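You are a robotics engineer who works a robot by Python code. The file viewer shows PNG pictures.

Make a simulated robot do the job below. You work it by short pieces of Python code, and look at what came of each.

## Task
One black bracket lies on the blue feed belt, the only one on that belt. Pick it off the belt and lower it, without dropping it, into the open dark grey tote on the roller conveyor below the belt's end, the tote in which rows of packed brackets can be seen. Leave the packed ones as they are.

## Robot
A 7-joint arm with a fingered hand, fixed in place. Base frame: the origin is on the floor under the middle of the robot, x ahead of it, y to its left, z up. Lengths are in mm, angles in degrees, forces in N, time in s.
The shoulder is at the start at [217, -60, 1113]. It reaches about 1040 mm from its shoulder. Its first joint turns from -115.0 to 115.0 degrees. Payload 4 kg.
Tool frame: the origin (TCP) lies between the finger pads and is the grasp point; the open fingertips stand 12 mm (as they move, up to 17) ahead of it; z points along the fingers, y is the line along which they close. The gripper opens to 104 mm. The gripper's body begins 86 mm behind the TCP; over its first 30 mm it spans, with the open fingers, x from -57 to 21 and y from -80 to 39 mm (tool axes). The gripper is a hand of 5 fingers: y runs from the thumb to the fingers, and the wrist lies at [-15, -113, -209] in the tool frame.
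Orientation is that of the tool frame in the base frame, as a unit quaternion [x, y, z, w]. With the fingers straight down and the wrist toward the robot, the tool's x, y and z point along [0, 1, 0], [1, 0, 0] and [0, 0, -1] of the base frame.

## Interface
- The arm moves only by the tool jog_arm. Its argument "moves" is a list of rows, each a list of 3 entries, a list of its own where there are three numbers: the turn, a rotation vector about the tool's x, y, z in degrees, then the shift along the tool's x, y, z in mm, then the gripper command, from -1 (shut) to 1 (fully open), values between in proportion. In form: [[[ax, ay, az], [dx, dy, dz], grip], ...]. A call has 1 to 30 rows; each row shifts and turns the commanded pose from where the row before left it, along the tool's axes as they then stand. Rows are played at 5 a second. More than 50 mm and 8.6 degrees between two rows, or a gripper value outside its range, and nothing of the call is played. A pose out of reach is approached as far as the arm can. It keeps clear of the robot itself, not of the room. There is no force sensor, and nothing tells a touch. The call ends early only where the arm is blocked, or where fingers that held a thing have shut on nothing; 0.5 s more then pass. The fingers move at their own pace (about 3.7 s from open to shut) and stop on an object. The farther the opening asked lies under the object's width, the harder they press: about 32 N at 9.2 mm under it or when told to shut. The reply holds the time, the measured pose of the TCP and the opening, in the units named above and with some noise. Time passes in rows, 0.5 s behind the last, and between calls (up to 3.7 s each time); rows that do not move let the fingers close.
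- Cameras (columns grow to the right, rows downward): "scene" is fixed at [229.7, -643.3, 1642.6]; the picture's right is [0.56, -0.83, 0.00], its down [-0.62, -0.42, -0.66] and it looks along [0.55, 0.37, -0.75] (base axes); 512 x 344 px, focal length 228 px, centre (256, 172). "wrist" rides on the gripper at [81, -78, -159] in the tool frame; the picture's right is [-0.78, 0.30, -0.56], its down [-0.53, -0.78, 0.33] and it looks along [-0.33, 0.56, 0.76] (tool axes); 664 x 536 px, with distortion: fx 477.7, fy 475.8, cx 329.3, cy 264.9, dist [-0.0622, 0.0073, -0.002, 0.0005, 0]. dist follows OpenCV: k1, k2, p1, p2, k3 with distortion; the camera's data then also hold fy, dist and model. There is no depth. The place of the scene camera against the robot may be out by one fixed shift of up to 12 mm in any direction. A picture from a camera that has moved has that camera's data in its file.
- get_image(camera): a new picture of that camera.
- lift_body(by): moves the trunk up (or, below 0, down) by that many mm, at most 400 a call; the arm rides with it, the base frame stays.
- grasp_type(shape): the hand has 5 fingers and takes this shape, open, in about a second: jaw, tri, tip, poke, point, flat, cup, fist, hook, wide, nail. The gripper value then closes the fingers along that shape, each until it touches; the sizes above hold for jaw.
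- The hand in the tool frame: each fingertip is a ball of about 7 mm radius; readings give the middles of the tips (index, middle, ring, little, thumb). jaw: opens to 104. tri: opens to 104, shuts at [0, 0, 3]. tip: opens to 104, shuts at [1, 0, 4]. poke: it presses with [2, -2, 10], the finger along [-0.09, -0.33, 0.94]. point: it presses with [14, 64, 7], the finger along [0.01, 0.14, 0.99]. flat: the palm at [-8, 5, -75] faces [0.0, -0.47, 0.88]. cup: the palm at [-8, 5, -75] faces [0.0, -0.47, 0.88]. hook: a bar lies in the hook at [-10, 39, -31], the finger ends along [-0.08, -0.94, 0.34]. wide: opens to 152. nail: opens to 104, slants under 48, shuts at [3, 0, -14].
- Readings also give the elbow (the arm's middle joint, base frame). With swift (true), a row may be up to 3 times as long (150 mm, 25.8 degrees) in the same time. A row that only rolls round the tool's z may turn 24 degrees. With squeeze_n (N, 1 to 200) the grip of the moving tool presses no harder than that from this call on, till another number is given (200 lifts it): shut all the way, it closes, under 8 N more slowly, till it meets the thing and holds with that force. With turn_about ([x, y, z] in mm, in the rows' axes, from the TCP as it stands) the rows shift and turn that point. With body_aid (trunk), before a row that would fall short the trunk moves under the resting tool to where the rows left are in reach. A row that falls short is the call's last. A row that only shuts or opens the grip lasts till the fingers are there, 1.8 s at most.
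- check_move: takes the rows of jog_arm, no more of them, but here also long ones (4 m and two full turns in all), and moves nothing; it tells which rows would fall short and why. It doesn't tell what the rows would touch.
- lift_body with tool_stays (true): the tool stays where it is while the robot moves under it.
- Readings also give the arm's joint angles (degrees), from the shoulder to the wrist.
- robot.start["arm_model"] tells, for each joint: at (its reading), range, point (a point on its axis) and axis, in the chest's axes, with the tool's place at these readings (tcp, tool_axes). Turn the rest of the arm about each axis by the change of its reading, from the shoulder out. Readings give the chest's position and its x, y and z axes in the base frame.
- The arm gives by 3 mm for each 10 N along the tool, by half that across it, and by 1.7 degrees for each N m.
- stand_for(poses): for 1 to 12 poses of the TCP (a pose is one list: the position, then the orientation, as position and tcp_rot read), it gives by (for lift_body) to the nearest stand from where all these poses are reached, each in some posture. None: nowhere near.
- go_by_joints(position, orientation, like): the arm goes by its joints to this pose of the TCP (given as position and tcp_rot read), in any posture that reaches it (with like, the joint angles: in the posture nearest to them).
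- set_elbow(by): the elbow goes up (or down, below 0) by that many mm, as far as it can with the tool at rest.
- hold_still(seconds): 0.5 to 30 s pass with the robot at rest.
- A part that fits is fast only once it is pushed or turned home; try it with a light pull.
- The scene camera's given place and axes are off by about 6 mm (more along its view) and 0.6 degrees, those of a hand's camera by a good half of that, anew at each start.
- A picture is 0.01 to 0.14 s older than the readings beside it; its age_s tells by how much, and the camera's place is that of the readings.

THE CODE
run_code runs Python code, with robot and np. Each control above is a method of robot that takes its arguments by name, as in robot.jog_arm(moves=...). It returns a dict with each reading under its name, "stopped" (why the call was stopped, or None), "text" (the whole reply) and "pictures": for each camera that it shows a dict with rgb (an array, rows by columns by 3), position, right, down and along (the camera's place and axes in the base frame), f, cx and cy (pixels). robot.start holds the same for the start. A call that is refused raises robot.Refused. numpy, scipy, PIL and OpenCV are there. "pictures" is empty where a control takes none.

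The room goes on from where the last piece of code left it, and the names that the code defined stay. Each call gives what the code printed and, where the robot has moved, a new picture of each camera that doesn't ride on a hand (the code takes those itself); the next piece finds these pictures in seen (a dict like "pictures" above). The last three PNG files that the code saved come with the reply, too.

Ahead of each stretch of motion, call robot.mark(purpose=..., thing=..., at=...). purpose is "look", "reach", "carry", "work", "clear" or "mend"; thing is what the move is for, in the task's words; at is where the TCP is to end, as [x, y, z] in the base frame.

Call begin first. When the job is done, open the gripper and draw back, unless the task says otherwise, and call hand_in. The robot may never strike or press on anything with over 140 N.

Request:
begin()

```text
The code runs in /workdir/runs/start0.
time: 0.0
position: [670.8, -308.7, 1337.8]
tcp_rot: [0.707, 0.707, -0.001, -0.001]
width: 104.1
shape: jaw
fingertips: [[6.6, 58.5, 2.9], [-11.2, 58.3, 4.1], [-27.6, 57.9, 0.2], [-43.1, 56.8, -18.6], [-0.9, -59.3, 1.8]]
joint angles: [34.6, 1.4, -3.4, 92.9, 26.0, 57.8, -46.5]
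elbow: [255.8, -89.8, 1535.5]
trunk travel left (down, up): [-648.0, 262.0]
chest position: [218.2, -0.9, 1112.8]
chest axes: [[1.0, -0.0002, -0.0007], [0.0002, 1.0, 0.0005], [0.0007, -0.0005, 1.0]]
at 0 s; pictures: scene
```

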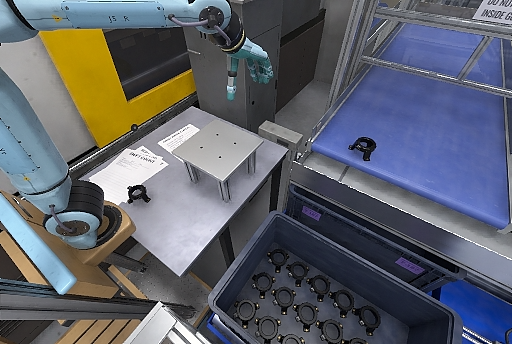

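```python
from PIL import Image
import json
print({k:v for k,v in robot.start.items() if k!='pictures'})
s=robot.get_image(camera='scene'); w=robot.get_image(camera='wrist')
for r in (s,w):
    for n,p in r['pictures'].items():
        print(n,{k:v for k,v in p.items() if k!='rgb'})
S0=s['pictures']['scene'];W0=w['pictures']['wrist']
Image.fromarray(S0['rgb']).resize((1536,1032),Image.LANCZOS).save('s0.png')
Image.fromarray(W0['rgb']).resize((1328,1072),Image.LANCZOS).save('w0.png')
```

```text
{'stopped': None, 'text': 'time: 0.0\nposition: [670.8, -308.7, 1337.8]\ntcp_rot: [0.707, 0.707, -0.001, -0.001]\nwidth: 104.1\nshape: jaw\nfingertips: [[6.6, 58.5, 2.9], [-11.2, 58.3, 4.1], [-27.6, 57.9, 0.2], [-43.1, 56.8, -18.6], [-0.9, -59.3, 1.8]]\njoint angles: [34.6, 1.4, -3.4, 92.9, 26.0, 57.8, -46.5]\nelbow: [255.8, -89.8, 1535.5]\ntrunk travel left (down, up): [-648.0, 262.0]\nchest position: [218.2, -0.9, 1112.8]\nchest axes: [[1.0, -0.0002, -0.0007], [0.0002, 1.0, 0.0005], [0.0007, -0.0005, 1.0]]', 'time': 0.0, 'position': [670.8, -308.7, 1337.8], 'tcp_rot': [0.707, 0.707, -0.001, -0.001], 'width': 104.1, 'shape': 'jaw', 'fingertips': [[6.6, 58.5, 2.9], [-11.2, 58.3, 4.1], [-27.6, 57.9, 0.2], [-43.1, 56.8, -18.6], [-0.9, -59.3, 1.8]], 'joint angles': [34.6, 1.4, -3.4, 92.9, 26.0, 57.8, -46.5], 'elbow': [255.8, -89.8, 1535.5], 'trunk travel left (down, up)': [-648.0, 262.0], 'chest position': [218.2, -0.9, 1112.8], 'chest axes': [[1.0, -0.0002, -0.0007], [0.0002, 1.0, 0.0005], [0.0007, -0.0005, 1.0]], 'arm_model': {'at': [34.59, 1.4, -3.43, 92.88, 26.03, 57.83, -46.5], 'range': [[-112.0, 112.0], [-18.0, 155.0], [-147.0, 147.0], [2.0, 147.0], [-164.0, 164.0], [-115.0, 115.0], [-172.0, 172.0]], 'point': [[-0.7, -59.5, -99.4], [-0.8, -59.4, 0.6], [1.7, -61.1, 127.7], [39.0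, -89.8, 423.5], [135.9, -165.4, 454.6], [336.7, -322.5, 435.7], [378.9, -322.6, 379.8]], 'axis': [[0.0007, -0.0005, -1.0], [0.5677, 0.8232, 0.0], [0.0194, -0.0134, 0.9997], [0.6159, 0.7878, -0.0014], [0.7856, -0.6143, -0.0738], [0.5793, 0.6884, 0.4364], [0.6022, -0.0007, -0.7983]], 'slides': [False, False, False, False, False, False, False], 'tcp': [450.3, -307.7, 226.5], 'tool_axes': [[0.0004, 1.0, -0.0006], [1.0, -0.0004, 0.0005], [0.0005, -0.0006, -1.0]]}}
scene {'position': array([ 229.7, -643.3, 1642.6]), 'right': array([ 0.5644, -0.8255,  0.    ]), 'down': array([-0.6187, -0.4231, -0.662 ]), 'along': array([ 0.5464,  0.3737, -0.7495]), 'f': 228.3, 'cx': 256.0, 'cy': 172.0, 'age_s': 0.069}
wrist {'position': array([ 590.8, -227.4, 1496.3]), 'right': array([ 0.2967, -0.7762,  0.5564]), 'down': array([-0.7773, -0.5348, -0.3316]), 'along': array([ 0.5549, -0.3341, -0.7619]), 'f': 477.7, 'cx': 329.3, 'cy': 264.9, 'fy': 475.8, 'dist': array([-0.0622,  0.0073, -0.002 ,  0.0005,  0.    ]), 'model': 'radial', 'age_s': 0.056}
at 0 s; pictures: s0.png, w0.png
```

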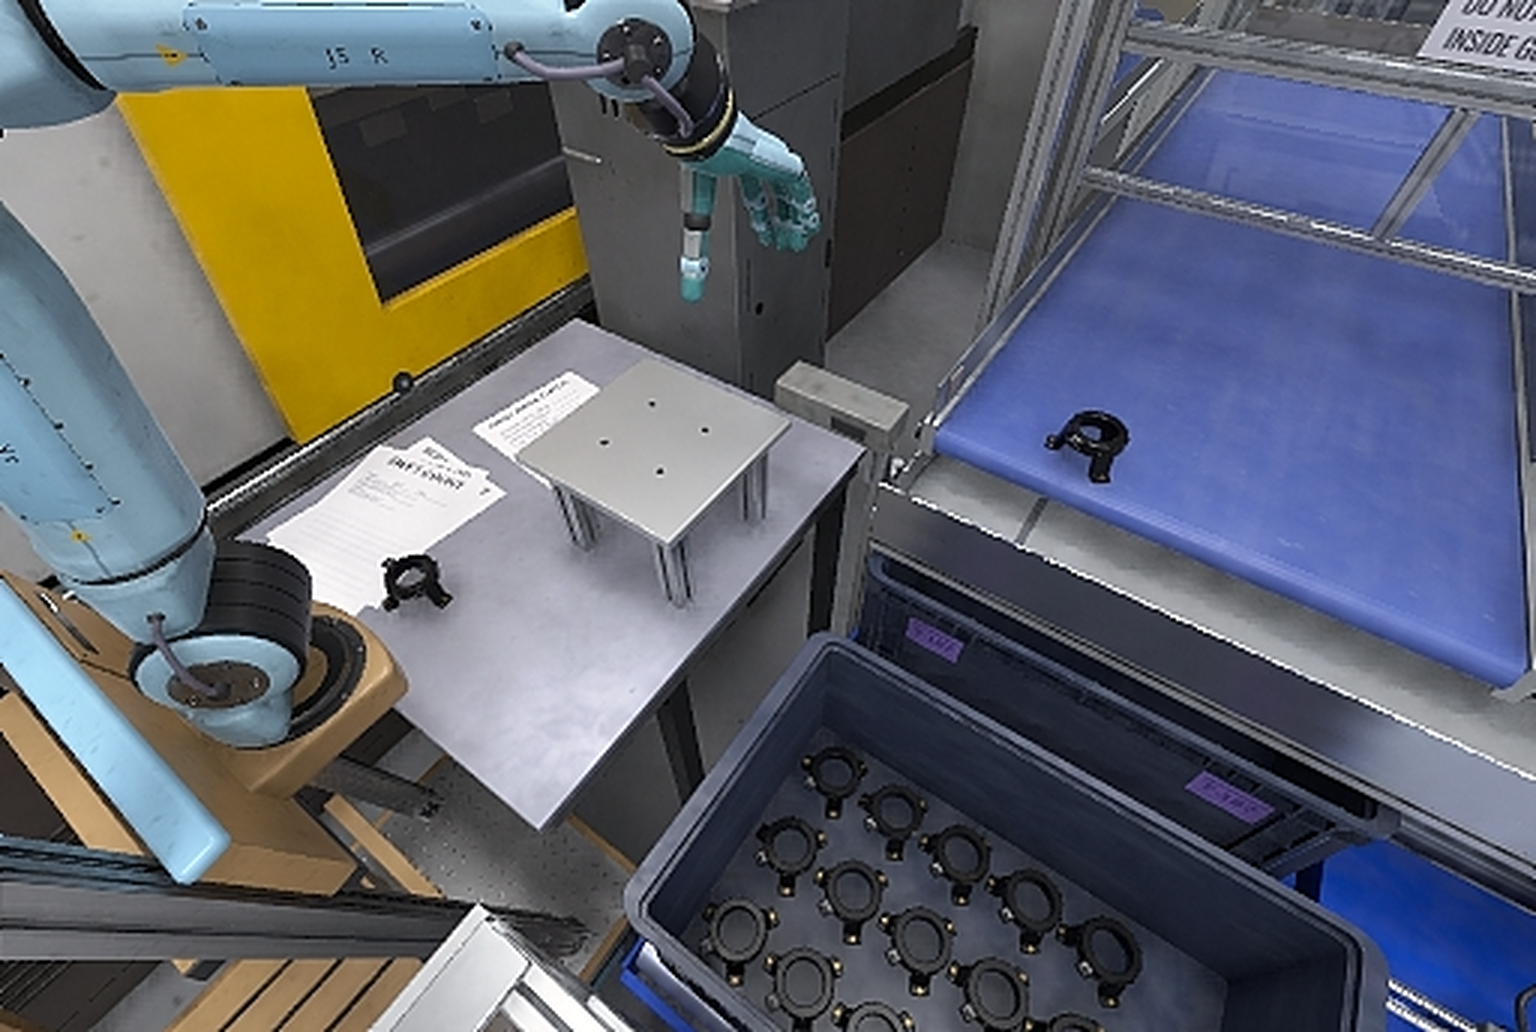

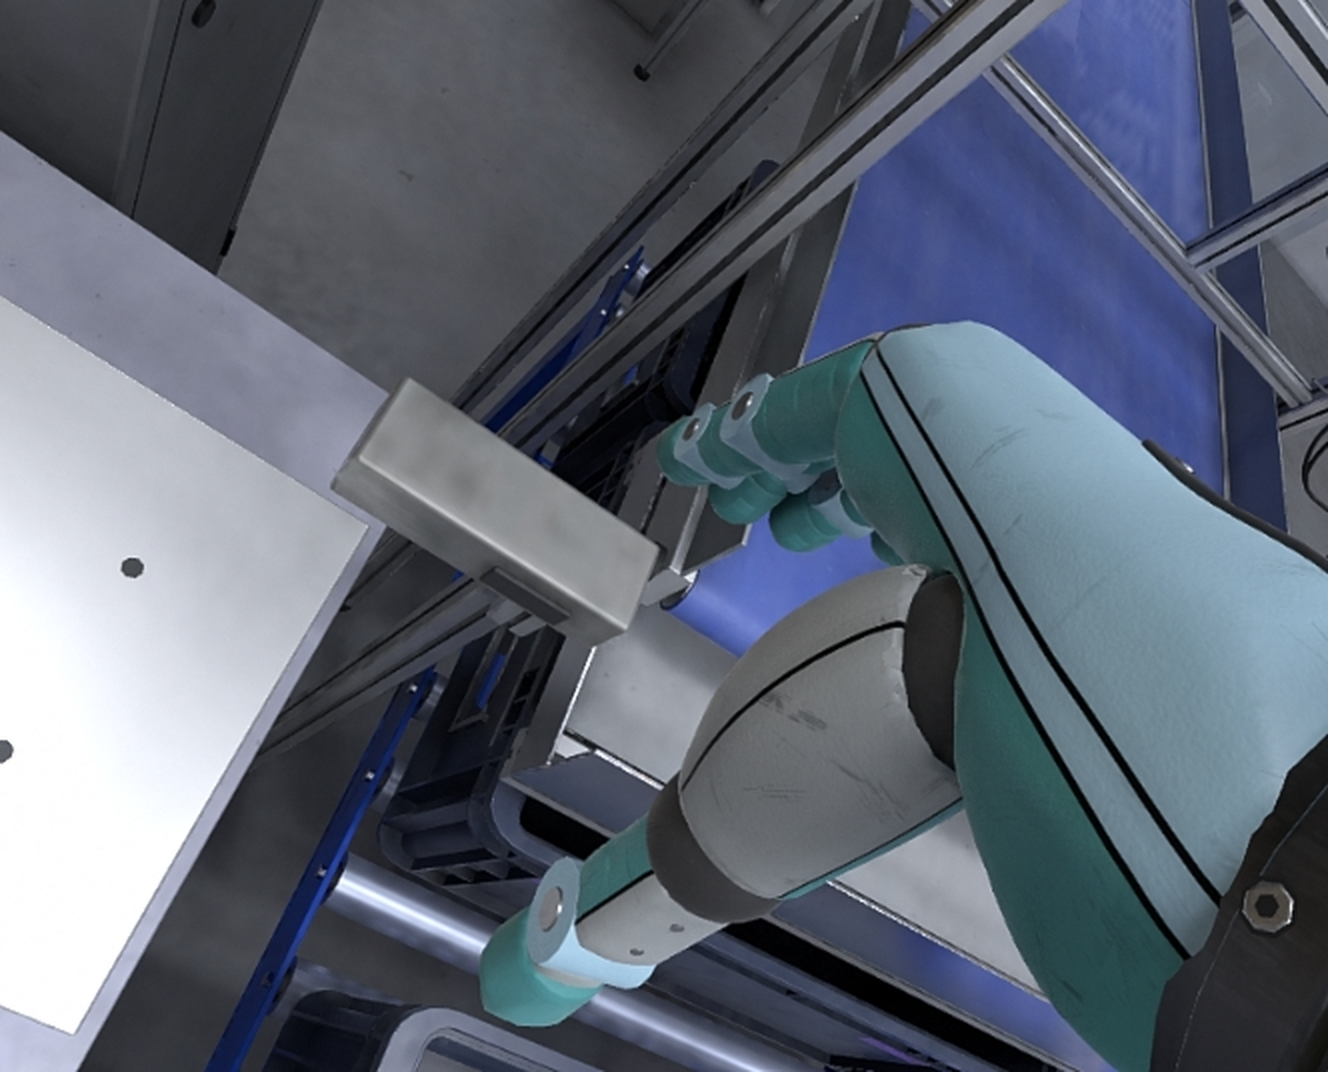

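```python
import cv2
from scipy.spatial.transform import Rotation as Rot
def ray(P,u,v):
    if 'dist' in P:
        K=np.array([[P['f'],0,P['cx']],[0,P['fy'],P['cy']],[0,0,1]])
        x,y=cv2.undistortPoints(np.array([[[u,v]]],float),K,np.array(P['dist']))[0,0]
    else:
        x,y=(u-P['cx'])/P['f'],(v-P['cy'])/P['f']
    d=x*P['right']+y*P['down']+P['along']
    return np.array(P['position'],float),d/np.linalg.norm(d)
def proj(P,X):
    X=np.atleast_2d(X).astype(float)-P['position']
    c=np.stack([X@P['right'],X@P['down'],X@P['along']],1)
    if 'dist' in P:
        K=np.array([[P['f'],0,P['cx']],[0,P['fy'],P['cy']],[0,0,1]])
        return cv2.projectPoints(c,np.zeros(3),np.zeros(3),K,np.array(P['dist']))[0][:,0]
    return c[:,:2]/c[:,2:]*P['f']+[P['cx'],P['cy']]
def tri(*obs):
    A=np.zeros((3,3));b=np.zeros(3);rs=[]
    for P,u,v in obs:
        o,d=ray(P,u,v);M=np.eye(3)-np.outer(d,d);A+=M;b+=M@o;rs.append((o,M))
    X=np.linalg.solve(A,b)
    return X.round(1),[round(float(np.linalg.norm(M@(X-o))),1) for o,M in rs]
def onz(P,u,v,z):
    o,d=ray(P,u,v);return (o+d*(z-o[2])/d[2]).round(1)
def avg(cam,n=6):
    ps=[robot.get_image(camera=cam)['pictures'][cam] for i in range(n)]
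    P=dict(ps[-1]);P['rgb']=np.mean([p['rgb'] for p in ps],0).round().astype(np.uint8)
    for k in ('position','right','down','along'):P[k]=np.mean([p[k] for p in ps],0)
    return P
def crop(P,box,k,name,gamma=1.0,grid=10):
    x0,y0,x1,y1=box
    im=P['rgb'][y0:y1,x0:x1]
    im=(255*(im/255.)**gamma).astype(np.uint8)
    im=cv2.resize(im,None,fx=k,fy=k,interpolation=cv2.INTER_CUBIC).copy()
    for x in range((x0//grid+1)*grid,x1,grid):
        X=int((x-x0+.5)*k);cv2.line(im,(X,0),(X,8),(255,255,0),1);cv2.putText(im,str(x),(X-12,20),0,.4,(255,255,0),1)
    for y in range((y0//grid+1)*grid,y1,grid):
        Y=int((y-y0+.5)*k);cv2.line(im,(0,Y),(8,Y),(255,255,0),1);cv2.putText(im,str(y),(10,Y+4),0,.4,(255,255,0),1)
    Image.fromarray(im).save(name)
S0=avg('scene');W0=avg('wrist',3)
for n,a,b in [('plate corner',(789,423),(366,524)),('plate near',(669,541),(75,1033)),('hole',(704,430),(132,567)),('box far left',(800,361),(408,378)),('box far right',(909,404),(660,547)),('belt corner',(935,440),(680,595)),('tray corner',(881,485),(567,733)),('bar junction',(1381,238),(1192,262))]:
    print(n,tri((S0,a[0]/3-.33,a[1]/3-.33),(W0,b[0]/2-.25,b[1]/2-.25)))
crop(S0,(335,125,395,175),18,'a.png',.6,5)
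crop(S0,(195,200,475,344),5,'b.png',.7,20)
crop(S0,(115,175,165,215),18,'c.png',.6,5)
```

```text
plate corner (array([ 819.2, -271.9, 1042.7]), [0.4, 0.4])
plate near (array([ 569. , -274.1, 1048.5]), [1.0, 1.0])
hole (array([ 736.7, -194.3, 1052. ]), [0.3, 0.3])
box far left (array([ 874.7, -249. , 1097.3]), [3.2, 3.2])
box far right (array([ 876.4, -408.8, 1096.7]), [3.2, 3.2])
belt corner (array([ 883.6, -450.3, 1054.2]), [1.6, 1.6])
tray corner (array([ 782.2, -424.3, 1039.5]), [6.6, 6.6])
bar junction (array([1513.2, -832.4, 1163.1]), [6.3, 6.3])
at 0 s; pictures: a.png, b.png, c.png
```

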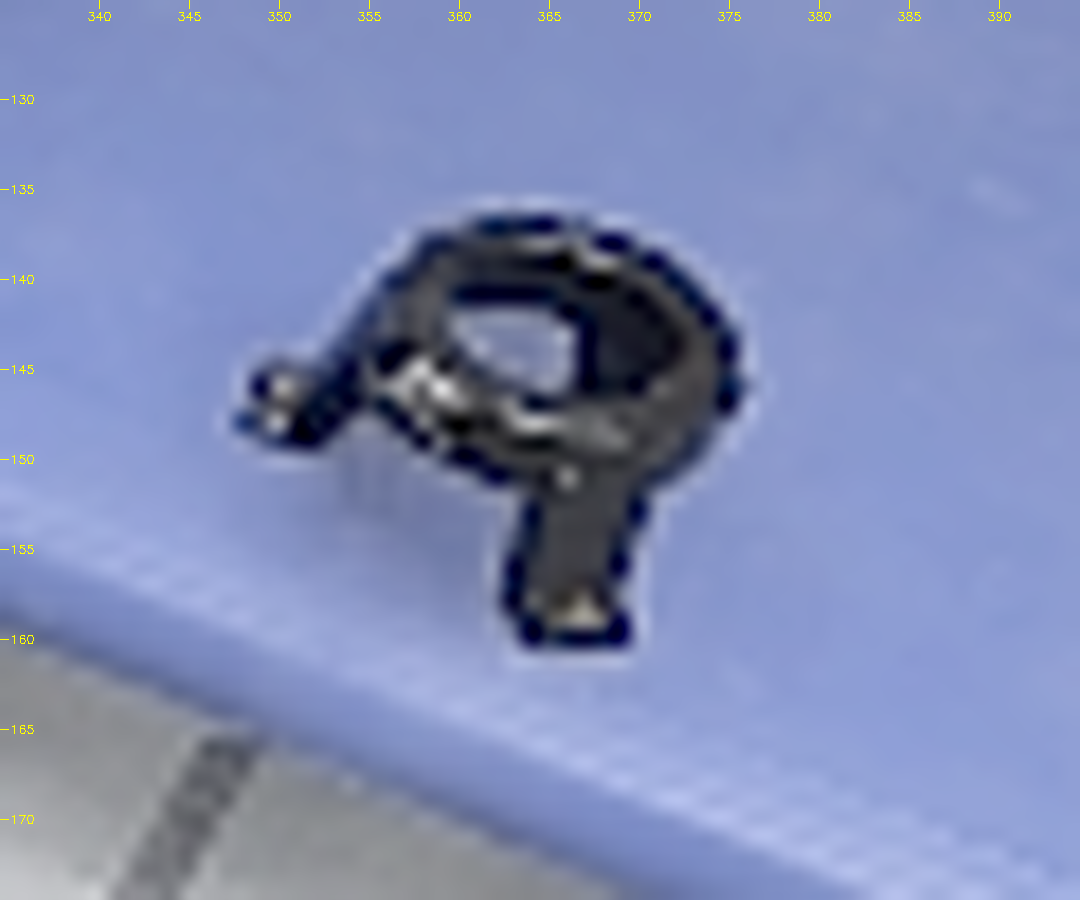

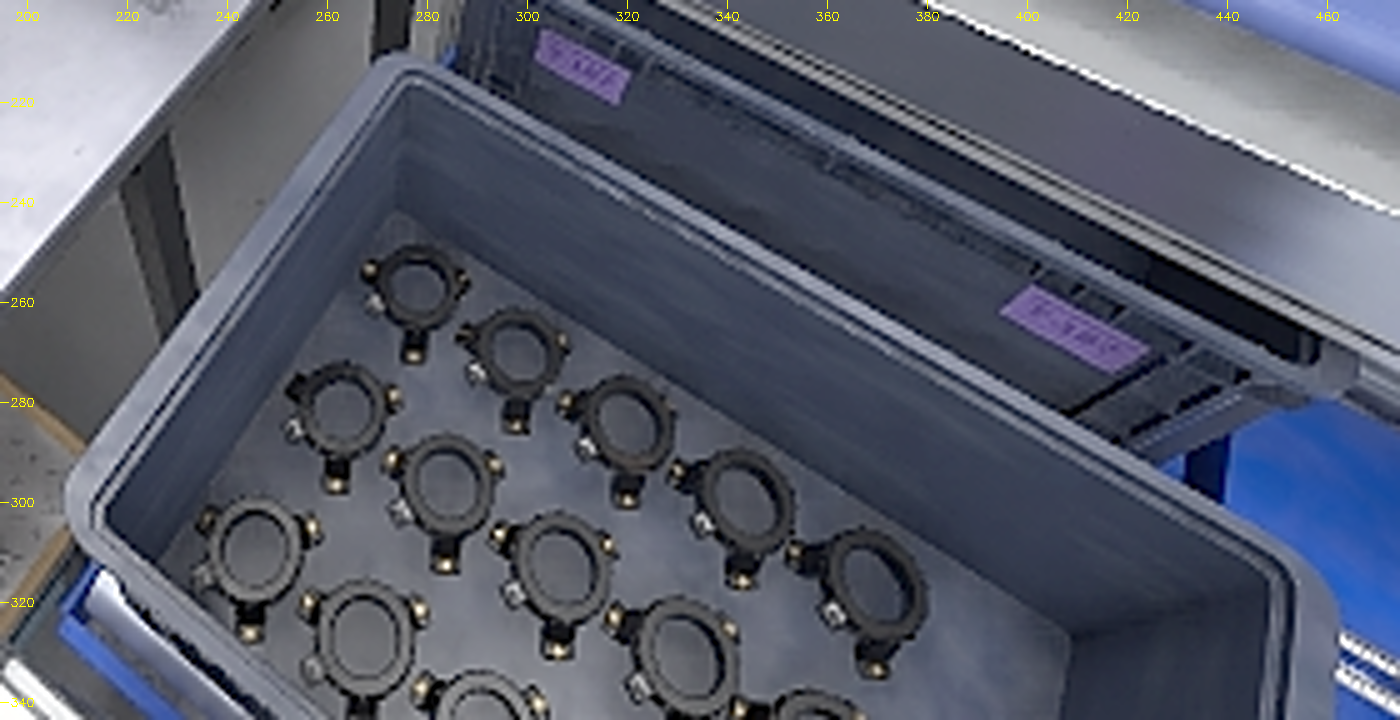

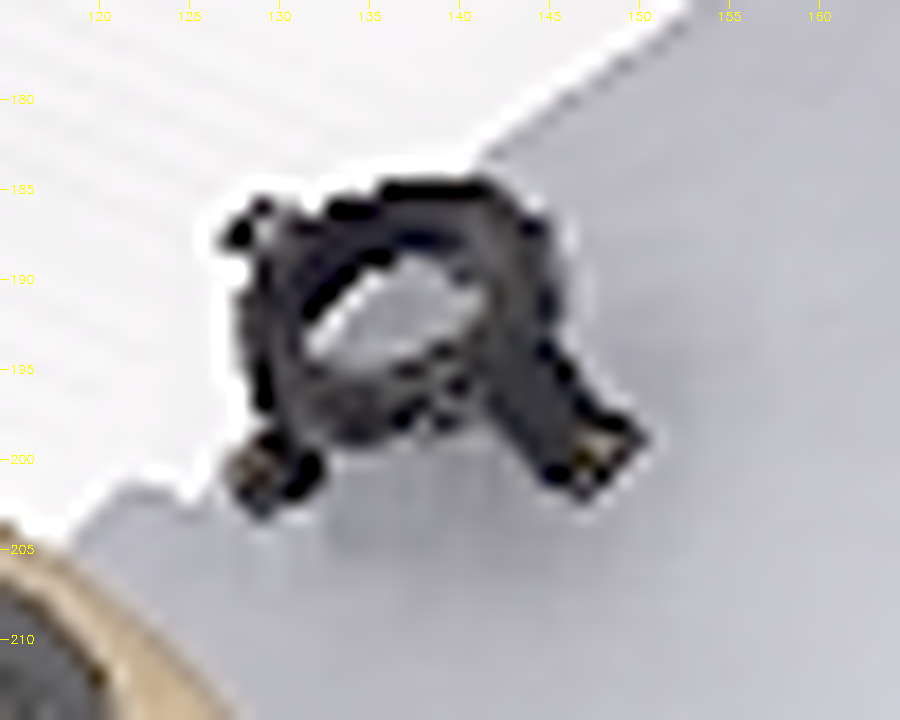

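```python
print('tote corner outer',tri((S0,273,210.5),(W0,424/2,1011/2)))
print('tote corner inner',tri((S0,276.5,214.5),(W0,440/2,1038/2)))
for z in (1060,1075,1090,1110):
    print(z,'ring c',onz(S0,365.5,143,z),'feet',onz(S0,350,147,z),onz(S0,366.5,158.5,z),'ring l/r',onz(S0,356,141,z),onz(S0,375.5,146,z), 'belt',onz(S0,938/3,428/3,z),onz(S0,1525/3,665/3,z))
for z in (750,800,850,900):
    print(z,'rim',[onz(S0,*p,z) for p in [(276.5,214),(213,303),(455,312)]])
for z in (500,550,600,650):
    print(z,'floor',[onz(S0,*p,z) for p in [(274.5,241),(409,326.5)]], 'rings',[onz(S0,*p,z+40) for p in [(278,257),(369.5,316),(245,309)]])
crop(W0,(100,400,400,536),4,'a.png',.6,20)
crop(S0,(280,0,512,260),5,'b.png',.8,20)
crop(S0,(0,220,260,344),5,'c.png',.7,20)
```

```text
tote corner outer (array([ 630.6, -445.2,  931.8]), [1.4, 1.4])
tote corner inner (array([ 622.8, -462.6,  929.7]), [0.6, 0.6])
1060 ring c [1013.9 -615.7 1060. ] feet [ 958.2 -574.3 1060. ] [ 931.9 -644.  1060. ] ring l/r [1004.9 -581.9 1060. ] [1018.1 -652.1 1060. ] belt [ 901.3 -447.6 1060. ] [  905.  -1054.6  1060. ]
1075 ring c [ 993.7 -616.4 1075. ] feet [ 939.4 -576.1 1075. ] [ 913.8 -644.  1075. ] ring l/r [ 984.9 -583.4 1075. ] [ 997.8 -651.9 1075. ] belt [ 884.  -452.7 1075. ] [  887.6 -1044.   1075. ]
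1090 ring c [ 973.5 -617.1 1090. ] feet [ 920.7 -577.9 1090. ] [ 895.7 -643.9 1090. ] ring l/r [ 965. -585. 1090.] [ 977.5 -651.7 1090. ] belt [ 866.8 -457.7 1090. ] [  870.2 -1033.4  1090. ]
1110 ring c [ 946.6 -618.1 1110. ] feet [ 895.7 -580.3 1110. ] [ 871.6 -643.9 1110. ] ring l/r [ 938.3 -587.1 1110. ] [ 950.5 -651.4 1110. ] belt [ 843.7 -464.4 1110. ] [  847.  -1019.3  1110. ]
750 rim [array([ 724.8, -416.1,  750. ]), array([ 296.9, -416.9,  750. ]), array([  738.8, -1110.9,   750. ])]
800 rim [array([ 697. , -428.9,  800. ]), array([ 293.2, -429.6,  800. ]), array([  710.2, -1084.7,   800. ])]
850 rim [array([ 669.3, -441.6,  850. ]), array([ 289.4, -442.3,  850. ]), array([  681.7, -1058.5,   850. ])]
900 rim [array([ 641.6, -454.3,  900. ]), array([ 285.6, -455. ,  900. ]), array([  653.2, -1032.3,   900. ])]
500 floor [array([ 717.2, -428. ,  500. ]), array([  712.4, -1087.8,   500. ])] rings [array([ 639.8, -492. ,  540. ]), array([ 642.3, -930.1,  540. ]), array([ 371.9, -489.9,  540. ])]
550 floor [array([ 695.9, -437.4,  550. ]), array([  691.3, -1068.3,   550. ])] rings [array([ 621.2, -498.9,  590. ]), array([ 623.6, -917.1,  590. ]), array([ 365.5, -496.8,  590. ])]
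600 floor [array([ 674.5, -446.8,  600. ]), array([  670.2, -1048.9,   600. ])] rings [array([ 602.6, -505.8,  640. ]), array([ 604.9, -904.1,  640. ]), array([ 359. , -503.8,  640. ])]
650 floor [array([ 653.2, -456.3,  650. ]), array([  649.1, -1029.4,   650. ])] rings [array([ 584. , -512.6,  690. ]), array([ 586.2, -891.1,  690. ]), array([ 352.6, -510.7,  690. ])]
at 0 s; pictures: a.png, b.png, c.png
```

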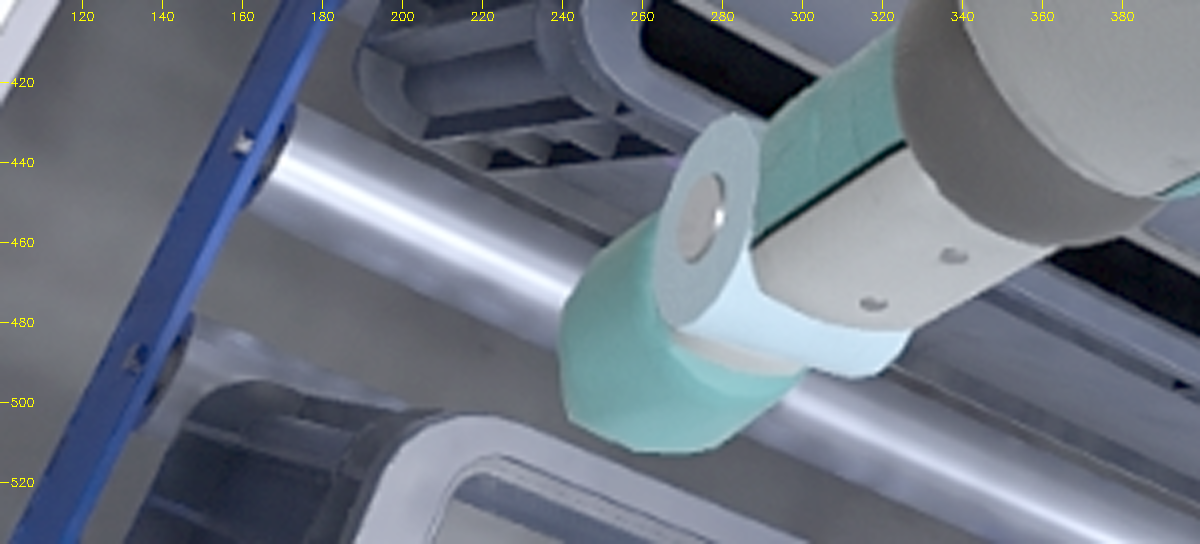

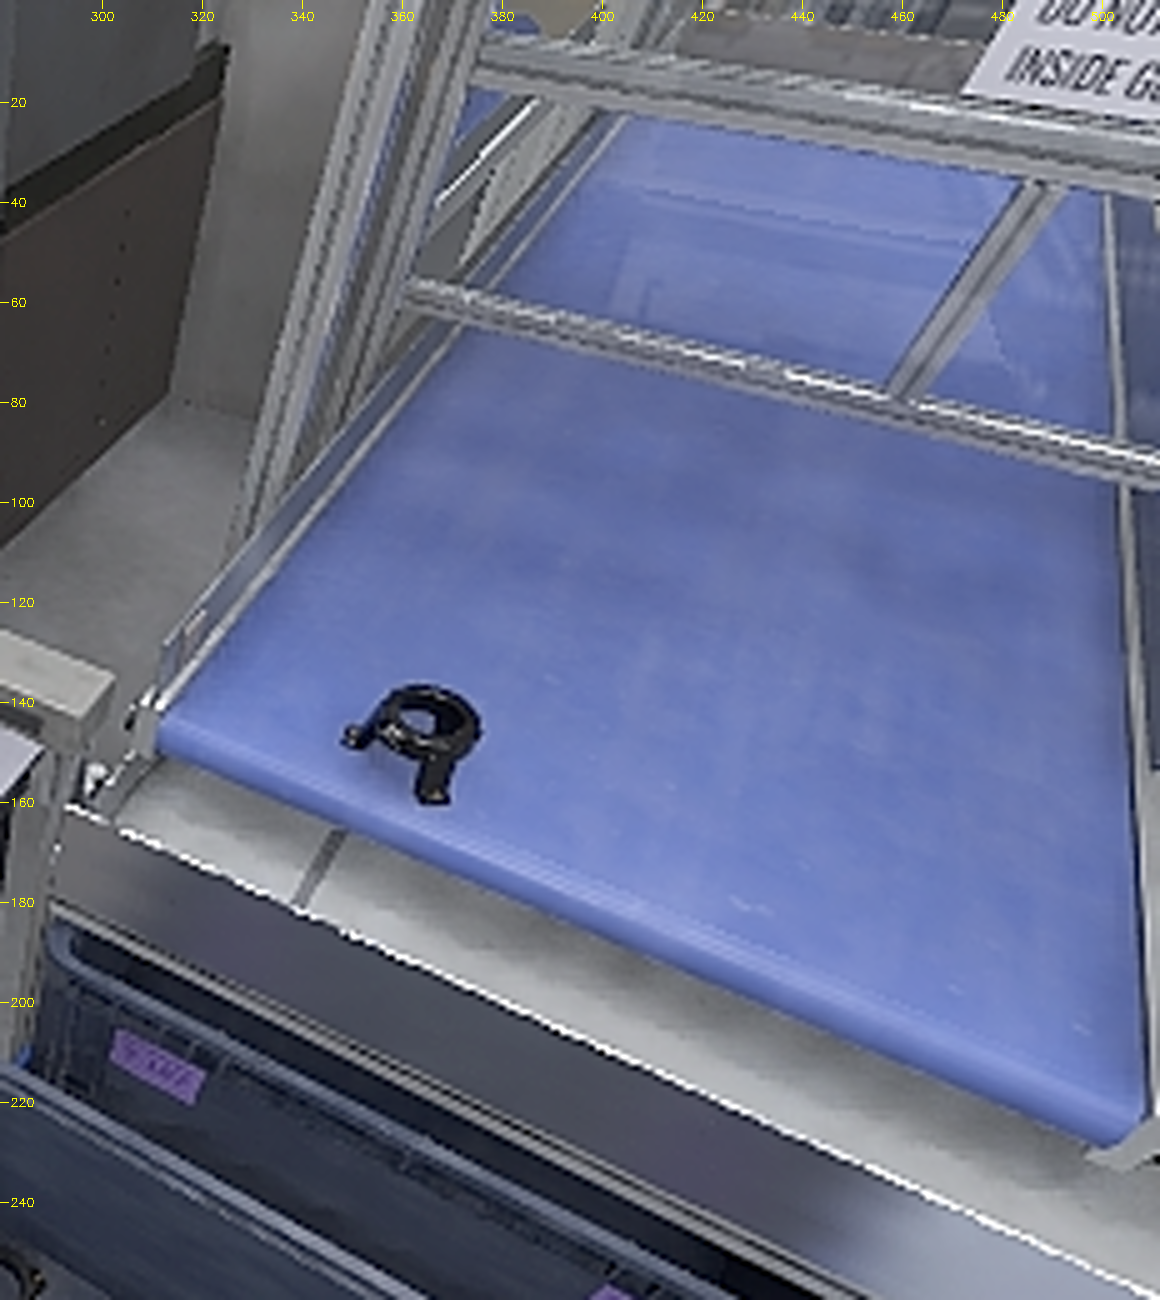

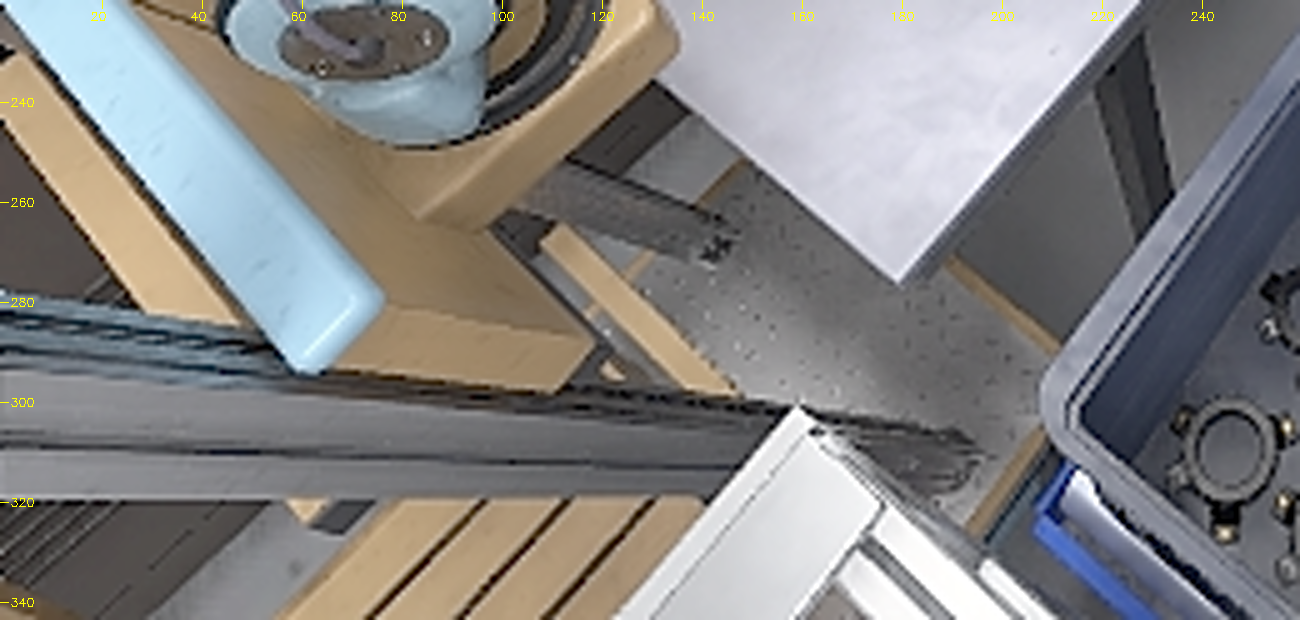

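```python
def ori(phi,th,al=0):
    # y_tool at azimuth phi; al: fingers side up; th: wrist leans toward -x_tool
    p=np.radians(phi);y=np.array([np.cos(p),np.sin(p),0]);z=np.array([0,0,-1.]);x=np.cross(y,z)
    return Rot.from_matrix(np.stack([x,y,z],1))*Rot.from_euler('x',-al,degrees=True)*Rot.from_euler('y',th,degrees=True)
def rows_from(p0,R0,poses,grips):
    rows=[];p=np.array(p0,float);R=R0
    for (q,Q),g in zip(poses,grips):
        rows.append([np.degrees((R.inv()*Q).as_rotvec()).round(3).tolist(),R.inv().apply(np.array(q)-p).round(2).tolist(),float(g)])
        p=np.array(q,float);R=Q
    return rows
p0=np.array(robot.start['position']);R0=Rot.from_quat(robot.start['tcp_rot'])
G=np.array([948,-617,1102.])
for phi,th,al in [(-37,0,0),(-55,10,3),(-55,15,3),(-55,20,3),(-55,25,3),(-55,30,3)]:
    R=ori(phi,th,al);wr=G+R.apply([-15,-113,-209])
    print(phi,th,al,'wrist',wr.round(),np.linalg.norm(wr-[217,-60,1113]).round())
    print('  ',robot.check_move(moves=rows_from(p0,R0,[(G,R)],[1]))['text'])
    print('  ',robot.stand_for(poses=[list(G)+list(R.as_quat())])['text'])
```

```text
-37 0 0 wrist [ 849. -561. 1311.] 830.0
   would fall short: row 1 (row 1: the arm is stretched; short by 34.0 mm and 3.0 degrees; no clear posture reaches the last pose from here; it does with the tool turned by [-18.0, -24.0, 0.0] degrees about the base axes; with body_aid the robot looks for a place from which the rows are in reach)
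fingertips at the last pose, as now bent (base frame): [[996.0, -647.0, 1101.0], [987.0, -661.0, 1100.0], [977.0, -675.0, 1104.0], [966.0, -685.0, 1123.0], [899.0, -581.0, 1102.0]]
   by: None
-55 10 3 wrist [ 835. -545. 1299.] 808.0
   every row is in reach
fingertips at the last pose, as now bent (base frame): [[985.0, -661.0, 1105.0], [972.0, -671.0, 1101.0], [958.0, -681.0, 1102.0], [941.0, -689.0, 1118.0], [913.0, -568.0, 1099.0]]
   by: None
-55 15 3 wrist [ 821. -555. 1294.] 802.0
   every row is in reach
fingertips at the last pose, as now bent (base frame): [[985.0, -661.0, 1106.0], [972.0, -671.0, 1100.0], [958.0, -681.0, 1100.0], [941.0, -690.0, 1114.0], [913.0, -568.0, 1099.0]]
   by: None
-55 20 3 wrist [ 807. -565. 1287.] 796.0
   every row is in reach
fingertips at the last pose, as now bent (base frame): [[985.0, -660.0, 1106.0], [973.0, -671.0, 1099.0], [959.0, -681.0, 1097.0], [940.0, -690.0, 1110.0], [913.0, -568.0, 1099.0]]
   by: None
-55 25 3 wrist [ 794. -575. 1279.] 791.0
   every row is in reach
fingertips at the last pose, as now bent (base frame): [[985.0, -660.0, 1107.0], [974.0, -670.0, 1099.0], [960.0, -680.0, 1095.0], [941.0, -690.0, 1106.0], [913.0, -568.0, 1099.0]]
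   by: None
-55 30 3 wrist [ 782. -585. 1269.] 787.0
   every row is in reach
fingertips at the last pose, as now bent (base frame): [[985.0, -660.0, 1107.0], [974.0, -670.0, 1098.0], [961.0, -680.0, 1093.0], [941.0, -690.0, 1102.0], [913.0, -568.0, 1099.0]]
   by: None
at 0 s; pictures: scene
```

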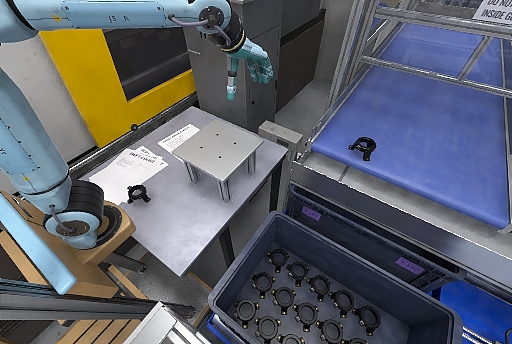

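```python
from scipy.spatial.transform import Slerp
for P,phi in [((400,-950,725),-100),((457,-955,725),-100),((360,-880,725),-90),((360,-800,725),-90),((360,-880,725),-60)]:
  for th in (15,20):
    R=ori(phi,th,3);wr=np.array(P)+R.apply([-15,-113,-209])
    print(P,phi,th,wr.round(),np.linalg.norm(wr-[217,-60,1113]).round(),robot.check_move(moves=rows_from(p0,R0,[(P,R)],[1]))['text'].split('\n')[0])
Rg=ori(-55,18,3)
pre=np.array([915,-600,1205.])
sl=Slerp([0,1],Rot.concatenate([R0,Rg]))
def campose(p,R):
    P=dict(W0);P['position']=p+R.apply([81,-78,-159])
    for k in('right','down','along'):P[k]=R.apply(R0.inv().apply(W0[k]))
    return P
for s,t in [(.3,.6),(.4,.8),(.5,1),(.7,1),(1,1)]:
    P=campose(p0+(pre-p0)*s,sl(t))
    print(s,t,proj(P,[[347,-790,730],[347,-880,730],[347,-970,730],[570,-970,730],G]).round().tolist())
```

```text
(400, -950, 725) -100 15 [ 354. -817.  917.] 794.0 every row is in reach
(400, -950, 725) -100 20 [ 337. -814.  910.] 790.0 every row is in reach
(457, -955, 725) -100 15 [ 411. -822.  917.] 810.0 would fall short: row 1 (row 1: the arm is stretched; short by 5.0 mm and 0.0 degrees; the last pose is in reach with the trunk moved by -50.0 mm; with body_aid the robot looks for a place from which the rows are in reach)
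(457, -955, 725) -100 20 [ 394. -819.  910.] 806.0 every row is in reach
(360, -880, 725) -90 15 [ 291. -757.  917.] 728.0 every row is in reach
(360, -880, 725) -90 20 [ 274. -757.  910.] 728.0 every row is in reach
(360, -800, 725) -90 15 [ 291. -677.  917.] 652.0 every row is in reach
(360, -800, 725) -90 20 [ 274. -677.  910.] 652.0 every row is in reach
(360, -880, 725) -60 15 [ 239. -808.  917.] 773.0 every row is in reach
(360, -880, 725) -60 20 [ 224. -816.  910.] 783.0 every row is in reach
0.3 0.6 [[463.0, 704.0], [505.0, 677.0], [542.0, 653.0], [495.0, 514.0], [380.0, 218.0]]
0.4 0.8 [[514.0, 664.0], [550.0, 628.0], [581.0, 595.0], [512.0, 471.0], [342.0, 206.0]]
0.5 1 [[560.0, 616.0], [588.0, 573.0], [612.0, 535.0], [525.0, 427.0], [305.0, 207.0]]
0.7 1 [[575.0, 680.0], [605.0, 630.0], [630.0, 585.0], [536.0, 467.0], [293.0, 252.0]]
1 1 [[604.0, 800.0], [636.0, 734.0], [663.0, 676.0], [556.0, 540.0], [263.0, 359.0]]
at 0 s; pictures: scene
```

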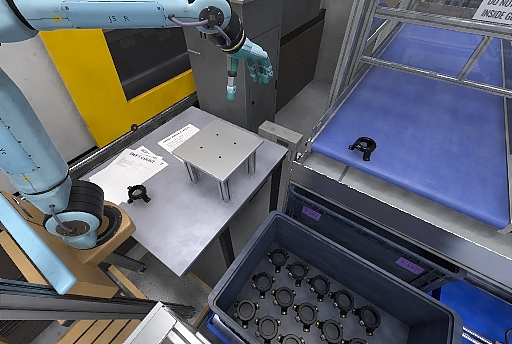

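```python
cur={'p':p0.copy(),'R':R0,'g':1.0}
def ease(n):
    t=np.arange(1,n+1)/n
    return 0.5*t+0.5*(3*t**2-2*t**3)
def line(p,R=None,g=None,step=40,ang=7):
    R=cur['R'] if R is None else R; g=cur['g'] if g is None else g
    p=np.array(p,float);d=np.linalg.norm(p-cur['p']);a=np.degrees((cur['R'].inv()*R).magnitude())
    n=max(1,int(np.ceil(1.25*max(d/step,a/ang))))
    sl=Slerp([0,1],Rot.concatenate([cur['R'],R]));e=np.clip(ease(n),0,1)
    return [(cur['p']+(p-cur['p'])*s,sl(s)) for s in e],[cur['g']+(g-cur['g'])*s for s in e]
def play(poses,grips,**kw):
    rows=rows_from(cur['p'],cur['R'],poses,grips)
    r=robot.jog_arm(moves=rows,**kw)
    print(r['text'])
    cur.update(p=np.array(poses[-1][0]),R=poses[-1][1],g=grips[-1])
    print('err',(np.array(r['position'])-cur['p']).round(1),np.degrees((Rot.from_quat(r['tcp_rot'])*cur['R'].inv()).as_rotvec()).round(2),r['stopped'])
    return r
def chk(poses,grips):
    t=robot.check_move(moves=rows_from(cur['p'],cur['R'],poses,grips))['text'];print(len(poses),t);return t.startswith('every')
A=np.array([872,-548,1228.])
pl=line(A,Rg,step=46,ang=8)
if chk(*pl):
    robot.mark(purpose='reach',thing='black bracket on the blue feed belt',at=G.tolist())
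    print(robot.grasp_type(shape='tri')['text'])
    r=play(*pl)
    W1=avg('wrist',4)
    Image.fromarray(W1['rgb']).resize((1328,1072),Image.LANCZOS).save('w.png')
```

```text
10 every row is in reach
fingertips at the last pose, as now bent (base frame): [[909.0, -591.0, 1232.0], [897.0, -602.0, 1226.0], [882.0, -612.0, 1224.0], [864.0, -621.0, 1237.0], [837.0, -499.0, 1225.0]]
time: 0.9
position: [671.2, -308.4, 1337.7]
tcp_rot: [0.707, 0.707, 0.0, -0.001]
width: 101.9
shape: tri
fingertips: [[9.3, 57.6, 3.2], [-8.3, 58.8, 3.7], [-25.5, -8.3, -50.3], [-37.6, -8.3, -55.0], [-0.9, -59.3, 1.8]]
joint angles: [34.6, 1.5, -3.4, 92.8, 26.0, 57.9, -46.4]
elbow: [257.3, -90.5, 1537.1]
trunk travel left (down, up): [-648.0, 262.0]
chest position: [218.2, -0.9, 1112.8]
chest axes: [[1.0, 0.0, -0.0007], [0.0, 1.0, 0.0005], [0.0007, -0.0005, 1.0]]
time: 3.6
position: [872.7, -552.0, 1229.7]
tcp_rot: [0.941, 0.3, 0.158, -0.023]
width: 101.9
shape: tri
fingertips: [[9.3, 57.6, 3.2], [-8.3, 58.8, 3.7], [-24.4, -6.9, -55.2], [-36.8, -7.7, -62.0], [-0.2, -60.0, 1.8]]
joint angles: [30.9, 40.0, -18.8, 56.7, 24.8, 42.8, 8.1]
elbow: [466.1, -225.7, 1413.3]
joints allow a turn about the tool's z of: [50.0, -70.0]
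trunk travel left (down, up): [-648.0, 262.0]
chest position: [218.4, -1.3, 1112.7]
chest axes: [[1.0, 0.0, -0.001], [0.0, 1.0, 0.0009], [0.001, -0.0009, 1.0]]
err [ 0.7 -4.   1.7] [ 0.12 -0.08 -0.1 ] None
at 4 s; pictures: scene, w.png
```

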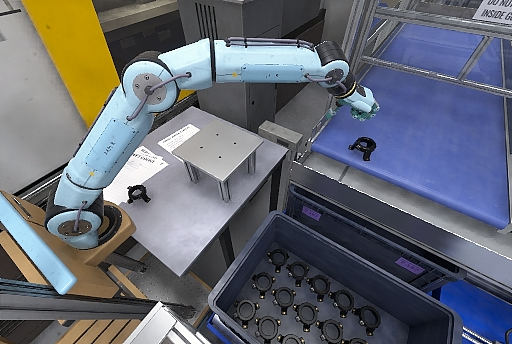

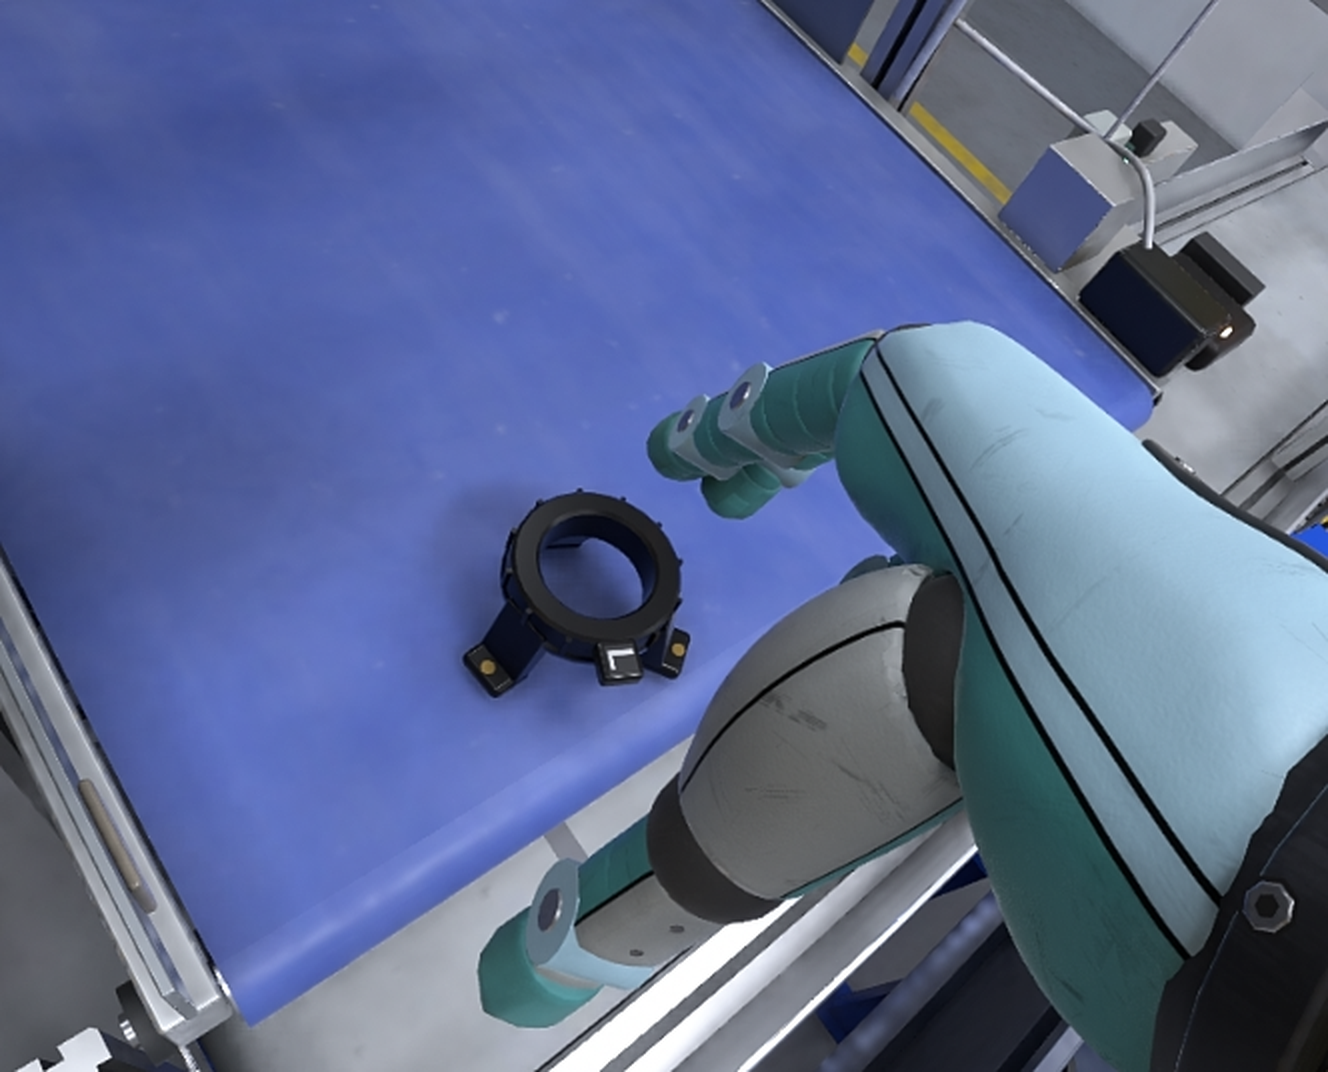

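```python
crop(W1,(220,230,360,360),8,'a.png',.5,10)
print(robot.get_image(camera='wrist')['text'])
print('foot1',tri((S0,350.2,146),(W1,243.8,333.3)))
print('foot2',tri((S0,366.8,158.4),(W1,339,324.7)))
print('ring',tri((S0,365.3,142.8),(W1,295.5,283)))
print('tab',tri((S0,358.3,145.7),(W1,309,329)))
print('belt corner',tri((W0,331.5,304),(W1,125.5,512)))
print('spot',tri((S0,1169/3-.33,408/3-.33),(W1,250,158)))
```

```text
taken
foot1 (array([ 934.6, -579. , 1086.2]), [3.7, 3.7])
foot2 (array([ 904.6, -646.9, 1086.2]), [3.0, 3.0])
ring (array([ 939.6, -619.8, 1118.5]), [3.2, 3.2])
tab (array([ 905.3, -605. , 1122.7]), [3.1, 3.1])
belt corner (array([ 887. , -462. , 1018.4]), [4.0, 4.0])
spot (array([1080.3, -680.3, 1082.5]), [2.1, 2.1])
at 4 s; pictures: a.png
```

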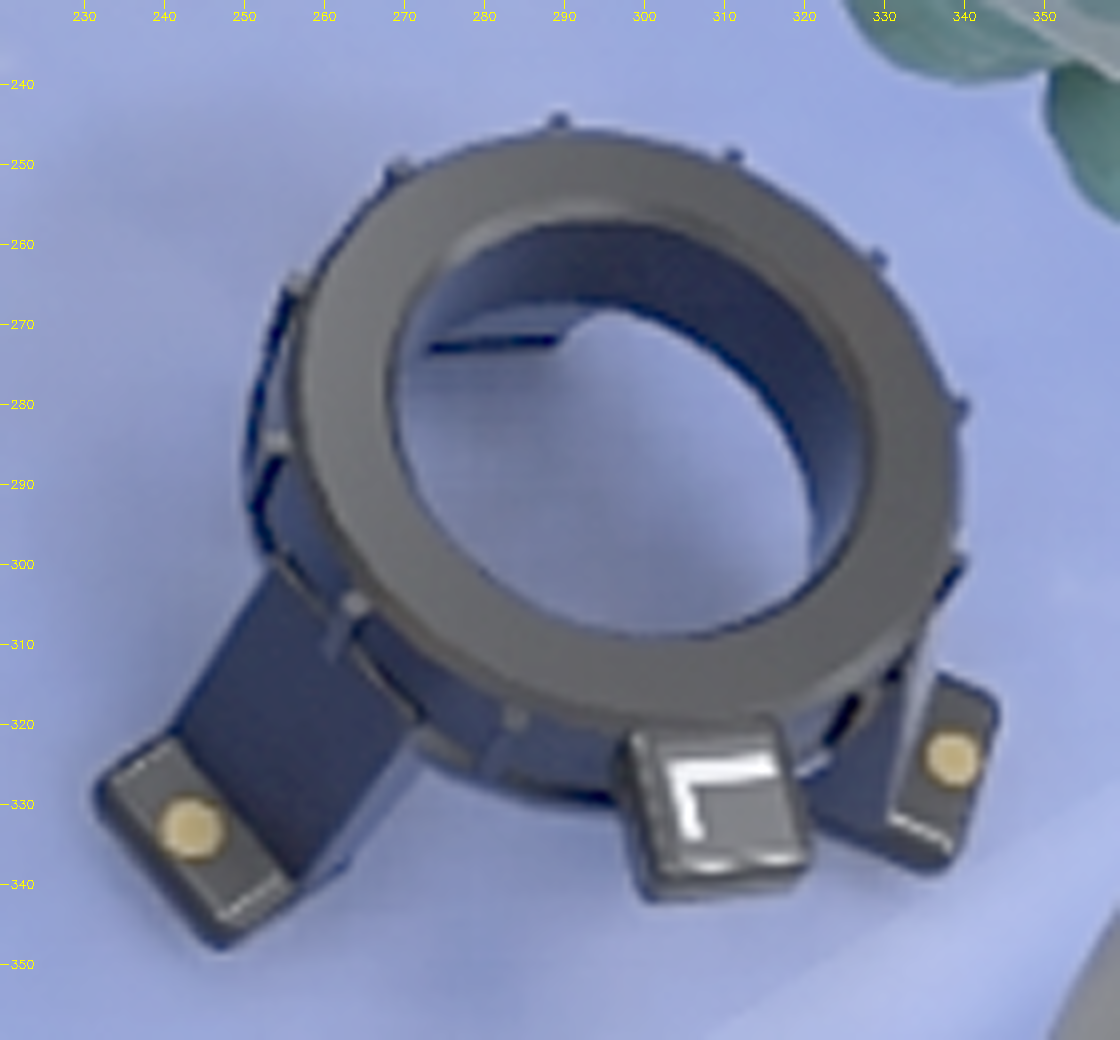

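```python
def c2p(x,y,box=(220,230),k=8): return (box[0]+x/k-.5,box[1]+y/k-.5)
def circ(P,pts,z):
    X=np.array([onz(P,*p,z)[:2] for p in pts]);a=np.linalg.lstsq(np.c_[2*X,np.ones(len(X))],(X**2).sum(1),rcond=None)[0]
    r=np.sqrt(a[2]+a[0]**2+a[1]**2);return a[:2].round(1),round(r,1),np.std(np.linalg.norm(X-a[:2],axis=1)).round(2)
out1=[c2p(*p) for p in [(600,128),(480,143),(345,228),(290,370),(325,530),(440,668),(580,725),(850,685),(962,480),(925,330),(810,203)]]
c,rr,e=circ(W1,out1,1117);print(c,rr,e)
for n,p,z in [('f1',(243.3,333),1086),('f2',(338.7,324.4),1086),('tab',(309.5,329),1122)]:
    d=onz(W1,*p,z)[:2]-c;print(n,np.degrees(np.arctan2(d[1],d[0])).round(),np.linalg.norm(d).round(1))
for z in (1106,1103,1100,1097): print(z,[np.linalg.norm(onz(W1,*c2p(*p),z)[:2]-c).round(1) for p in [(640,310),(760,400),(810,540)]],[np.linalg.norm(onz(W1,*c2p(*p),1117)[:2]-c).round(1) for p in [(620,222),(790,310),(862,450),(500,580)]])
for a,b in [((278,257),(269.5,260)),((284.5,296),(275,301.5)),((307,313),(297.5,318))]:
    d=onz(S0,*b,733)-onz(S0,*a,730);print('packed tab dir',np.degrees(np.arctan2(d[1],d[0])).round())
cur['p']=np.array(r['position'])
Rg=ori(-72,15,2)
B=np.array([930,-612,1165.])
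pl=line(B,Rg,step=35,ang=7)
if chk(*pl):
    robot.mark(purpose='reach',thing='black bracket on the blue feed belt',at=[940,-620,1112])
    r=play(*pl)
    W2=avg('wrist',4)
    Image.fromarray(W2['rgb']).resize((1328,1072),Image.LANCZOS).save('w.png')
```

```text
[ 941.7 -626.5] 31.1 0.24
f1 96.0 44.3
f2 -146.0 42.3
tab 153.0 39.0
1106 [np.float64(19.2), np.float64(18.4), np.float64(20.0)] [np.float64(21.0), np.float64(20.4), np.float64(21.3), np.float64(21.4)]
1103 [np.float64(21.2), np.float64(20.3), np.float64(20.6)] [np.float64(21.0), np.float64(20.4), np.float64(21.3), np.float64(21.4)]
1100 [np.float64(23.3), np.float64(22.2), np.float64(21.5)] [np.float64(21.0), np.float64(20.4), np.float64(21.3), np.float64(21.4)]
1097 [np.float64(25.4), np.float64(24.1), np.float64(22.5)] [np.float64(21.0), np.float64(20.4), np.float64(21.3), np.float64(21.4)]
packed tab dir 145.0
packed tab dir 152.0
packed tab dir 148.0
4 every row is in reach
fingertips at the last pose, as now bent (base frame): [[954.0, -660.0, 1167.0], [938.0, -666.0, 1161.0], [888.0, -611.0, 1211.0], [876.0, -614.0, 1214.0], [909.0, -551.0, 1161.0]]
time: 5.3
position: [928.6, -609.6, 1162.3]
tcp_rot: [0.979, 0.157, 0.132, -0.004]
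width: 101.9
shape: tri
fingertips: [[9.3, 57.6, 3.2], [-8.3, 58.8, 3.7], [-24.4, -6.9, -55.2], [-36.8, -7.7, -62.0], [-0.2, -60.0, 1.8]]
joint angles: [30.4, 61.6, -31.2, 25.7, 19.0, 55.1, 35.6]
elbow: [542.5, -273.5, 1287.2]
joints allow a turn about the tool's z of: [0.0, -50.0]
trunk travel left (down, up): [-648.0, 262.0]
chest position: [218.8, -2.9, 1113.3]
chest axes: [[1.0, 0.0001, -0.0011], [-0.0001, 1.0, 0.001], [0.0011, -0.001, 1.0]]
err [-1.4  2.4 -2.7] [ 0.09 -0.03 -0.03] None
at 5 s; pictures: scene, w.png
```

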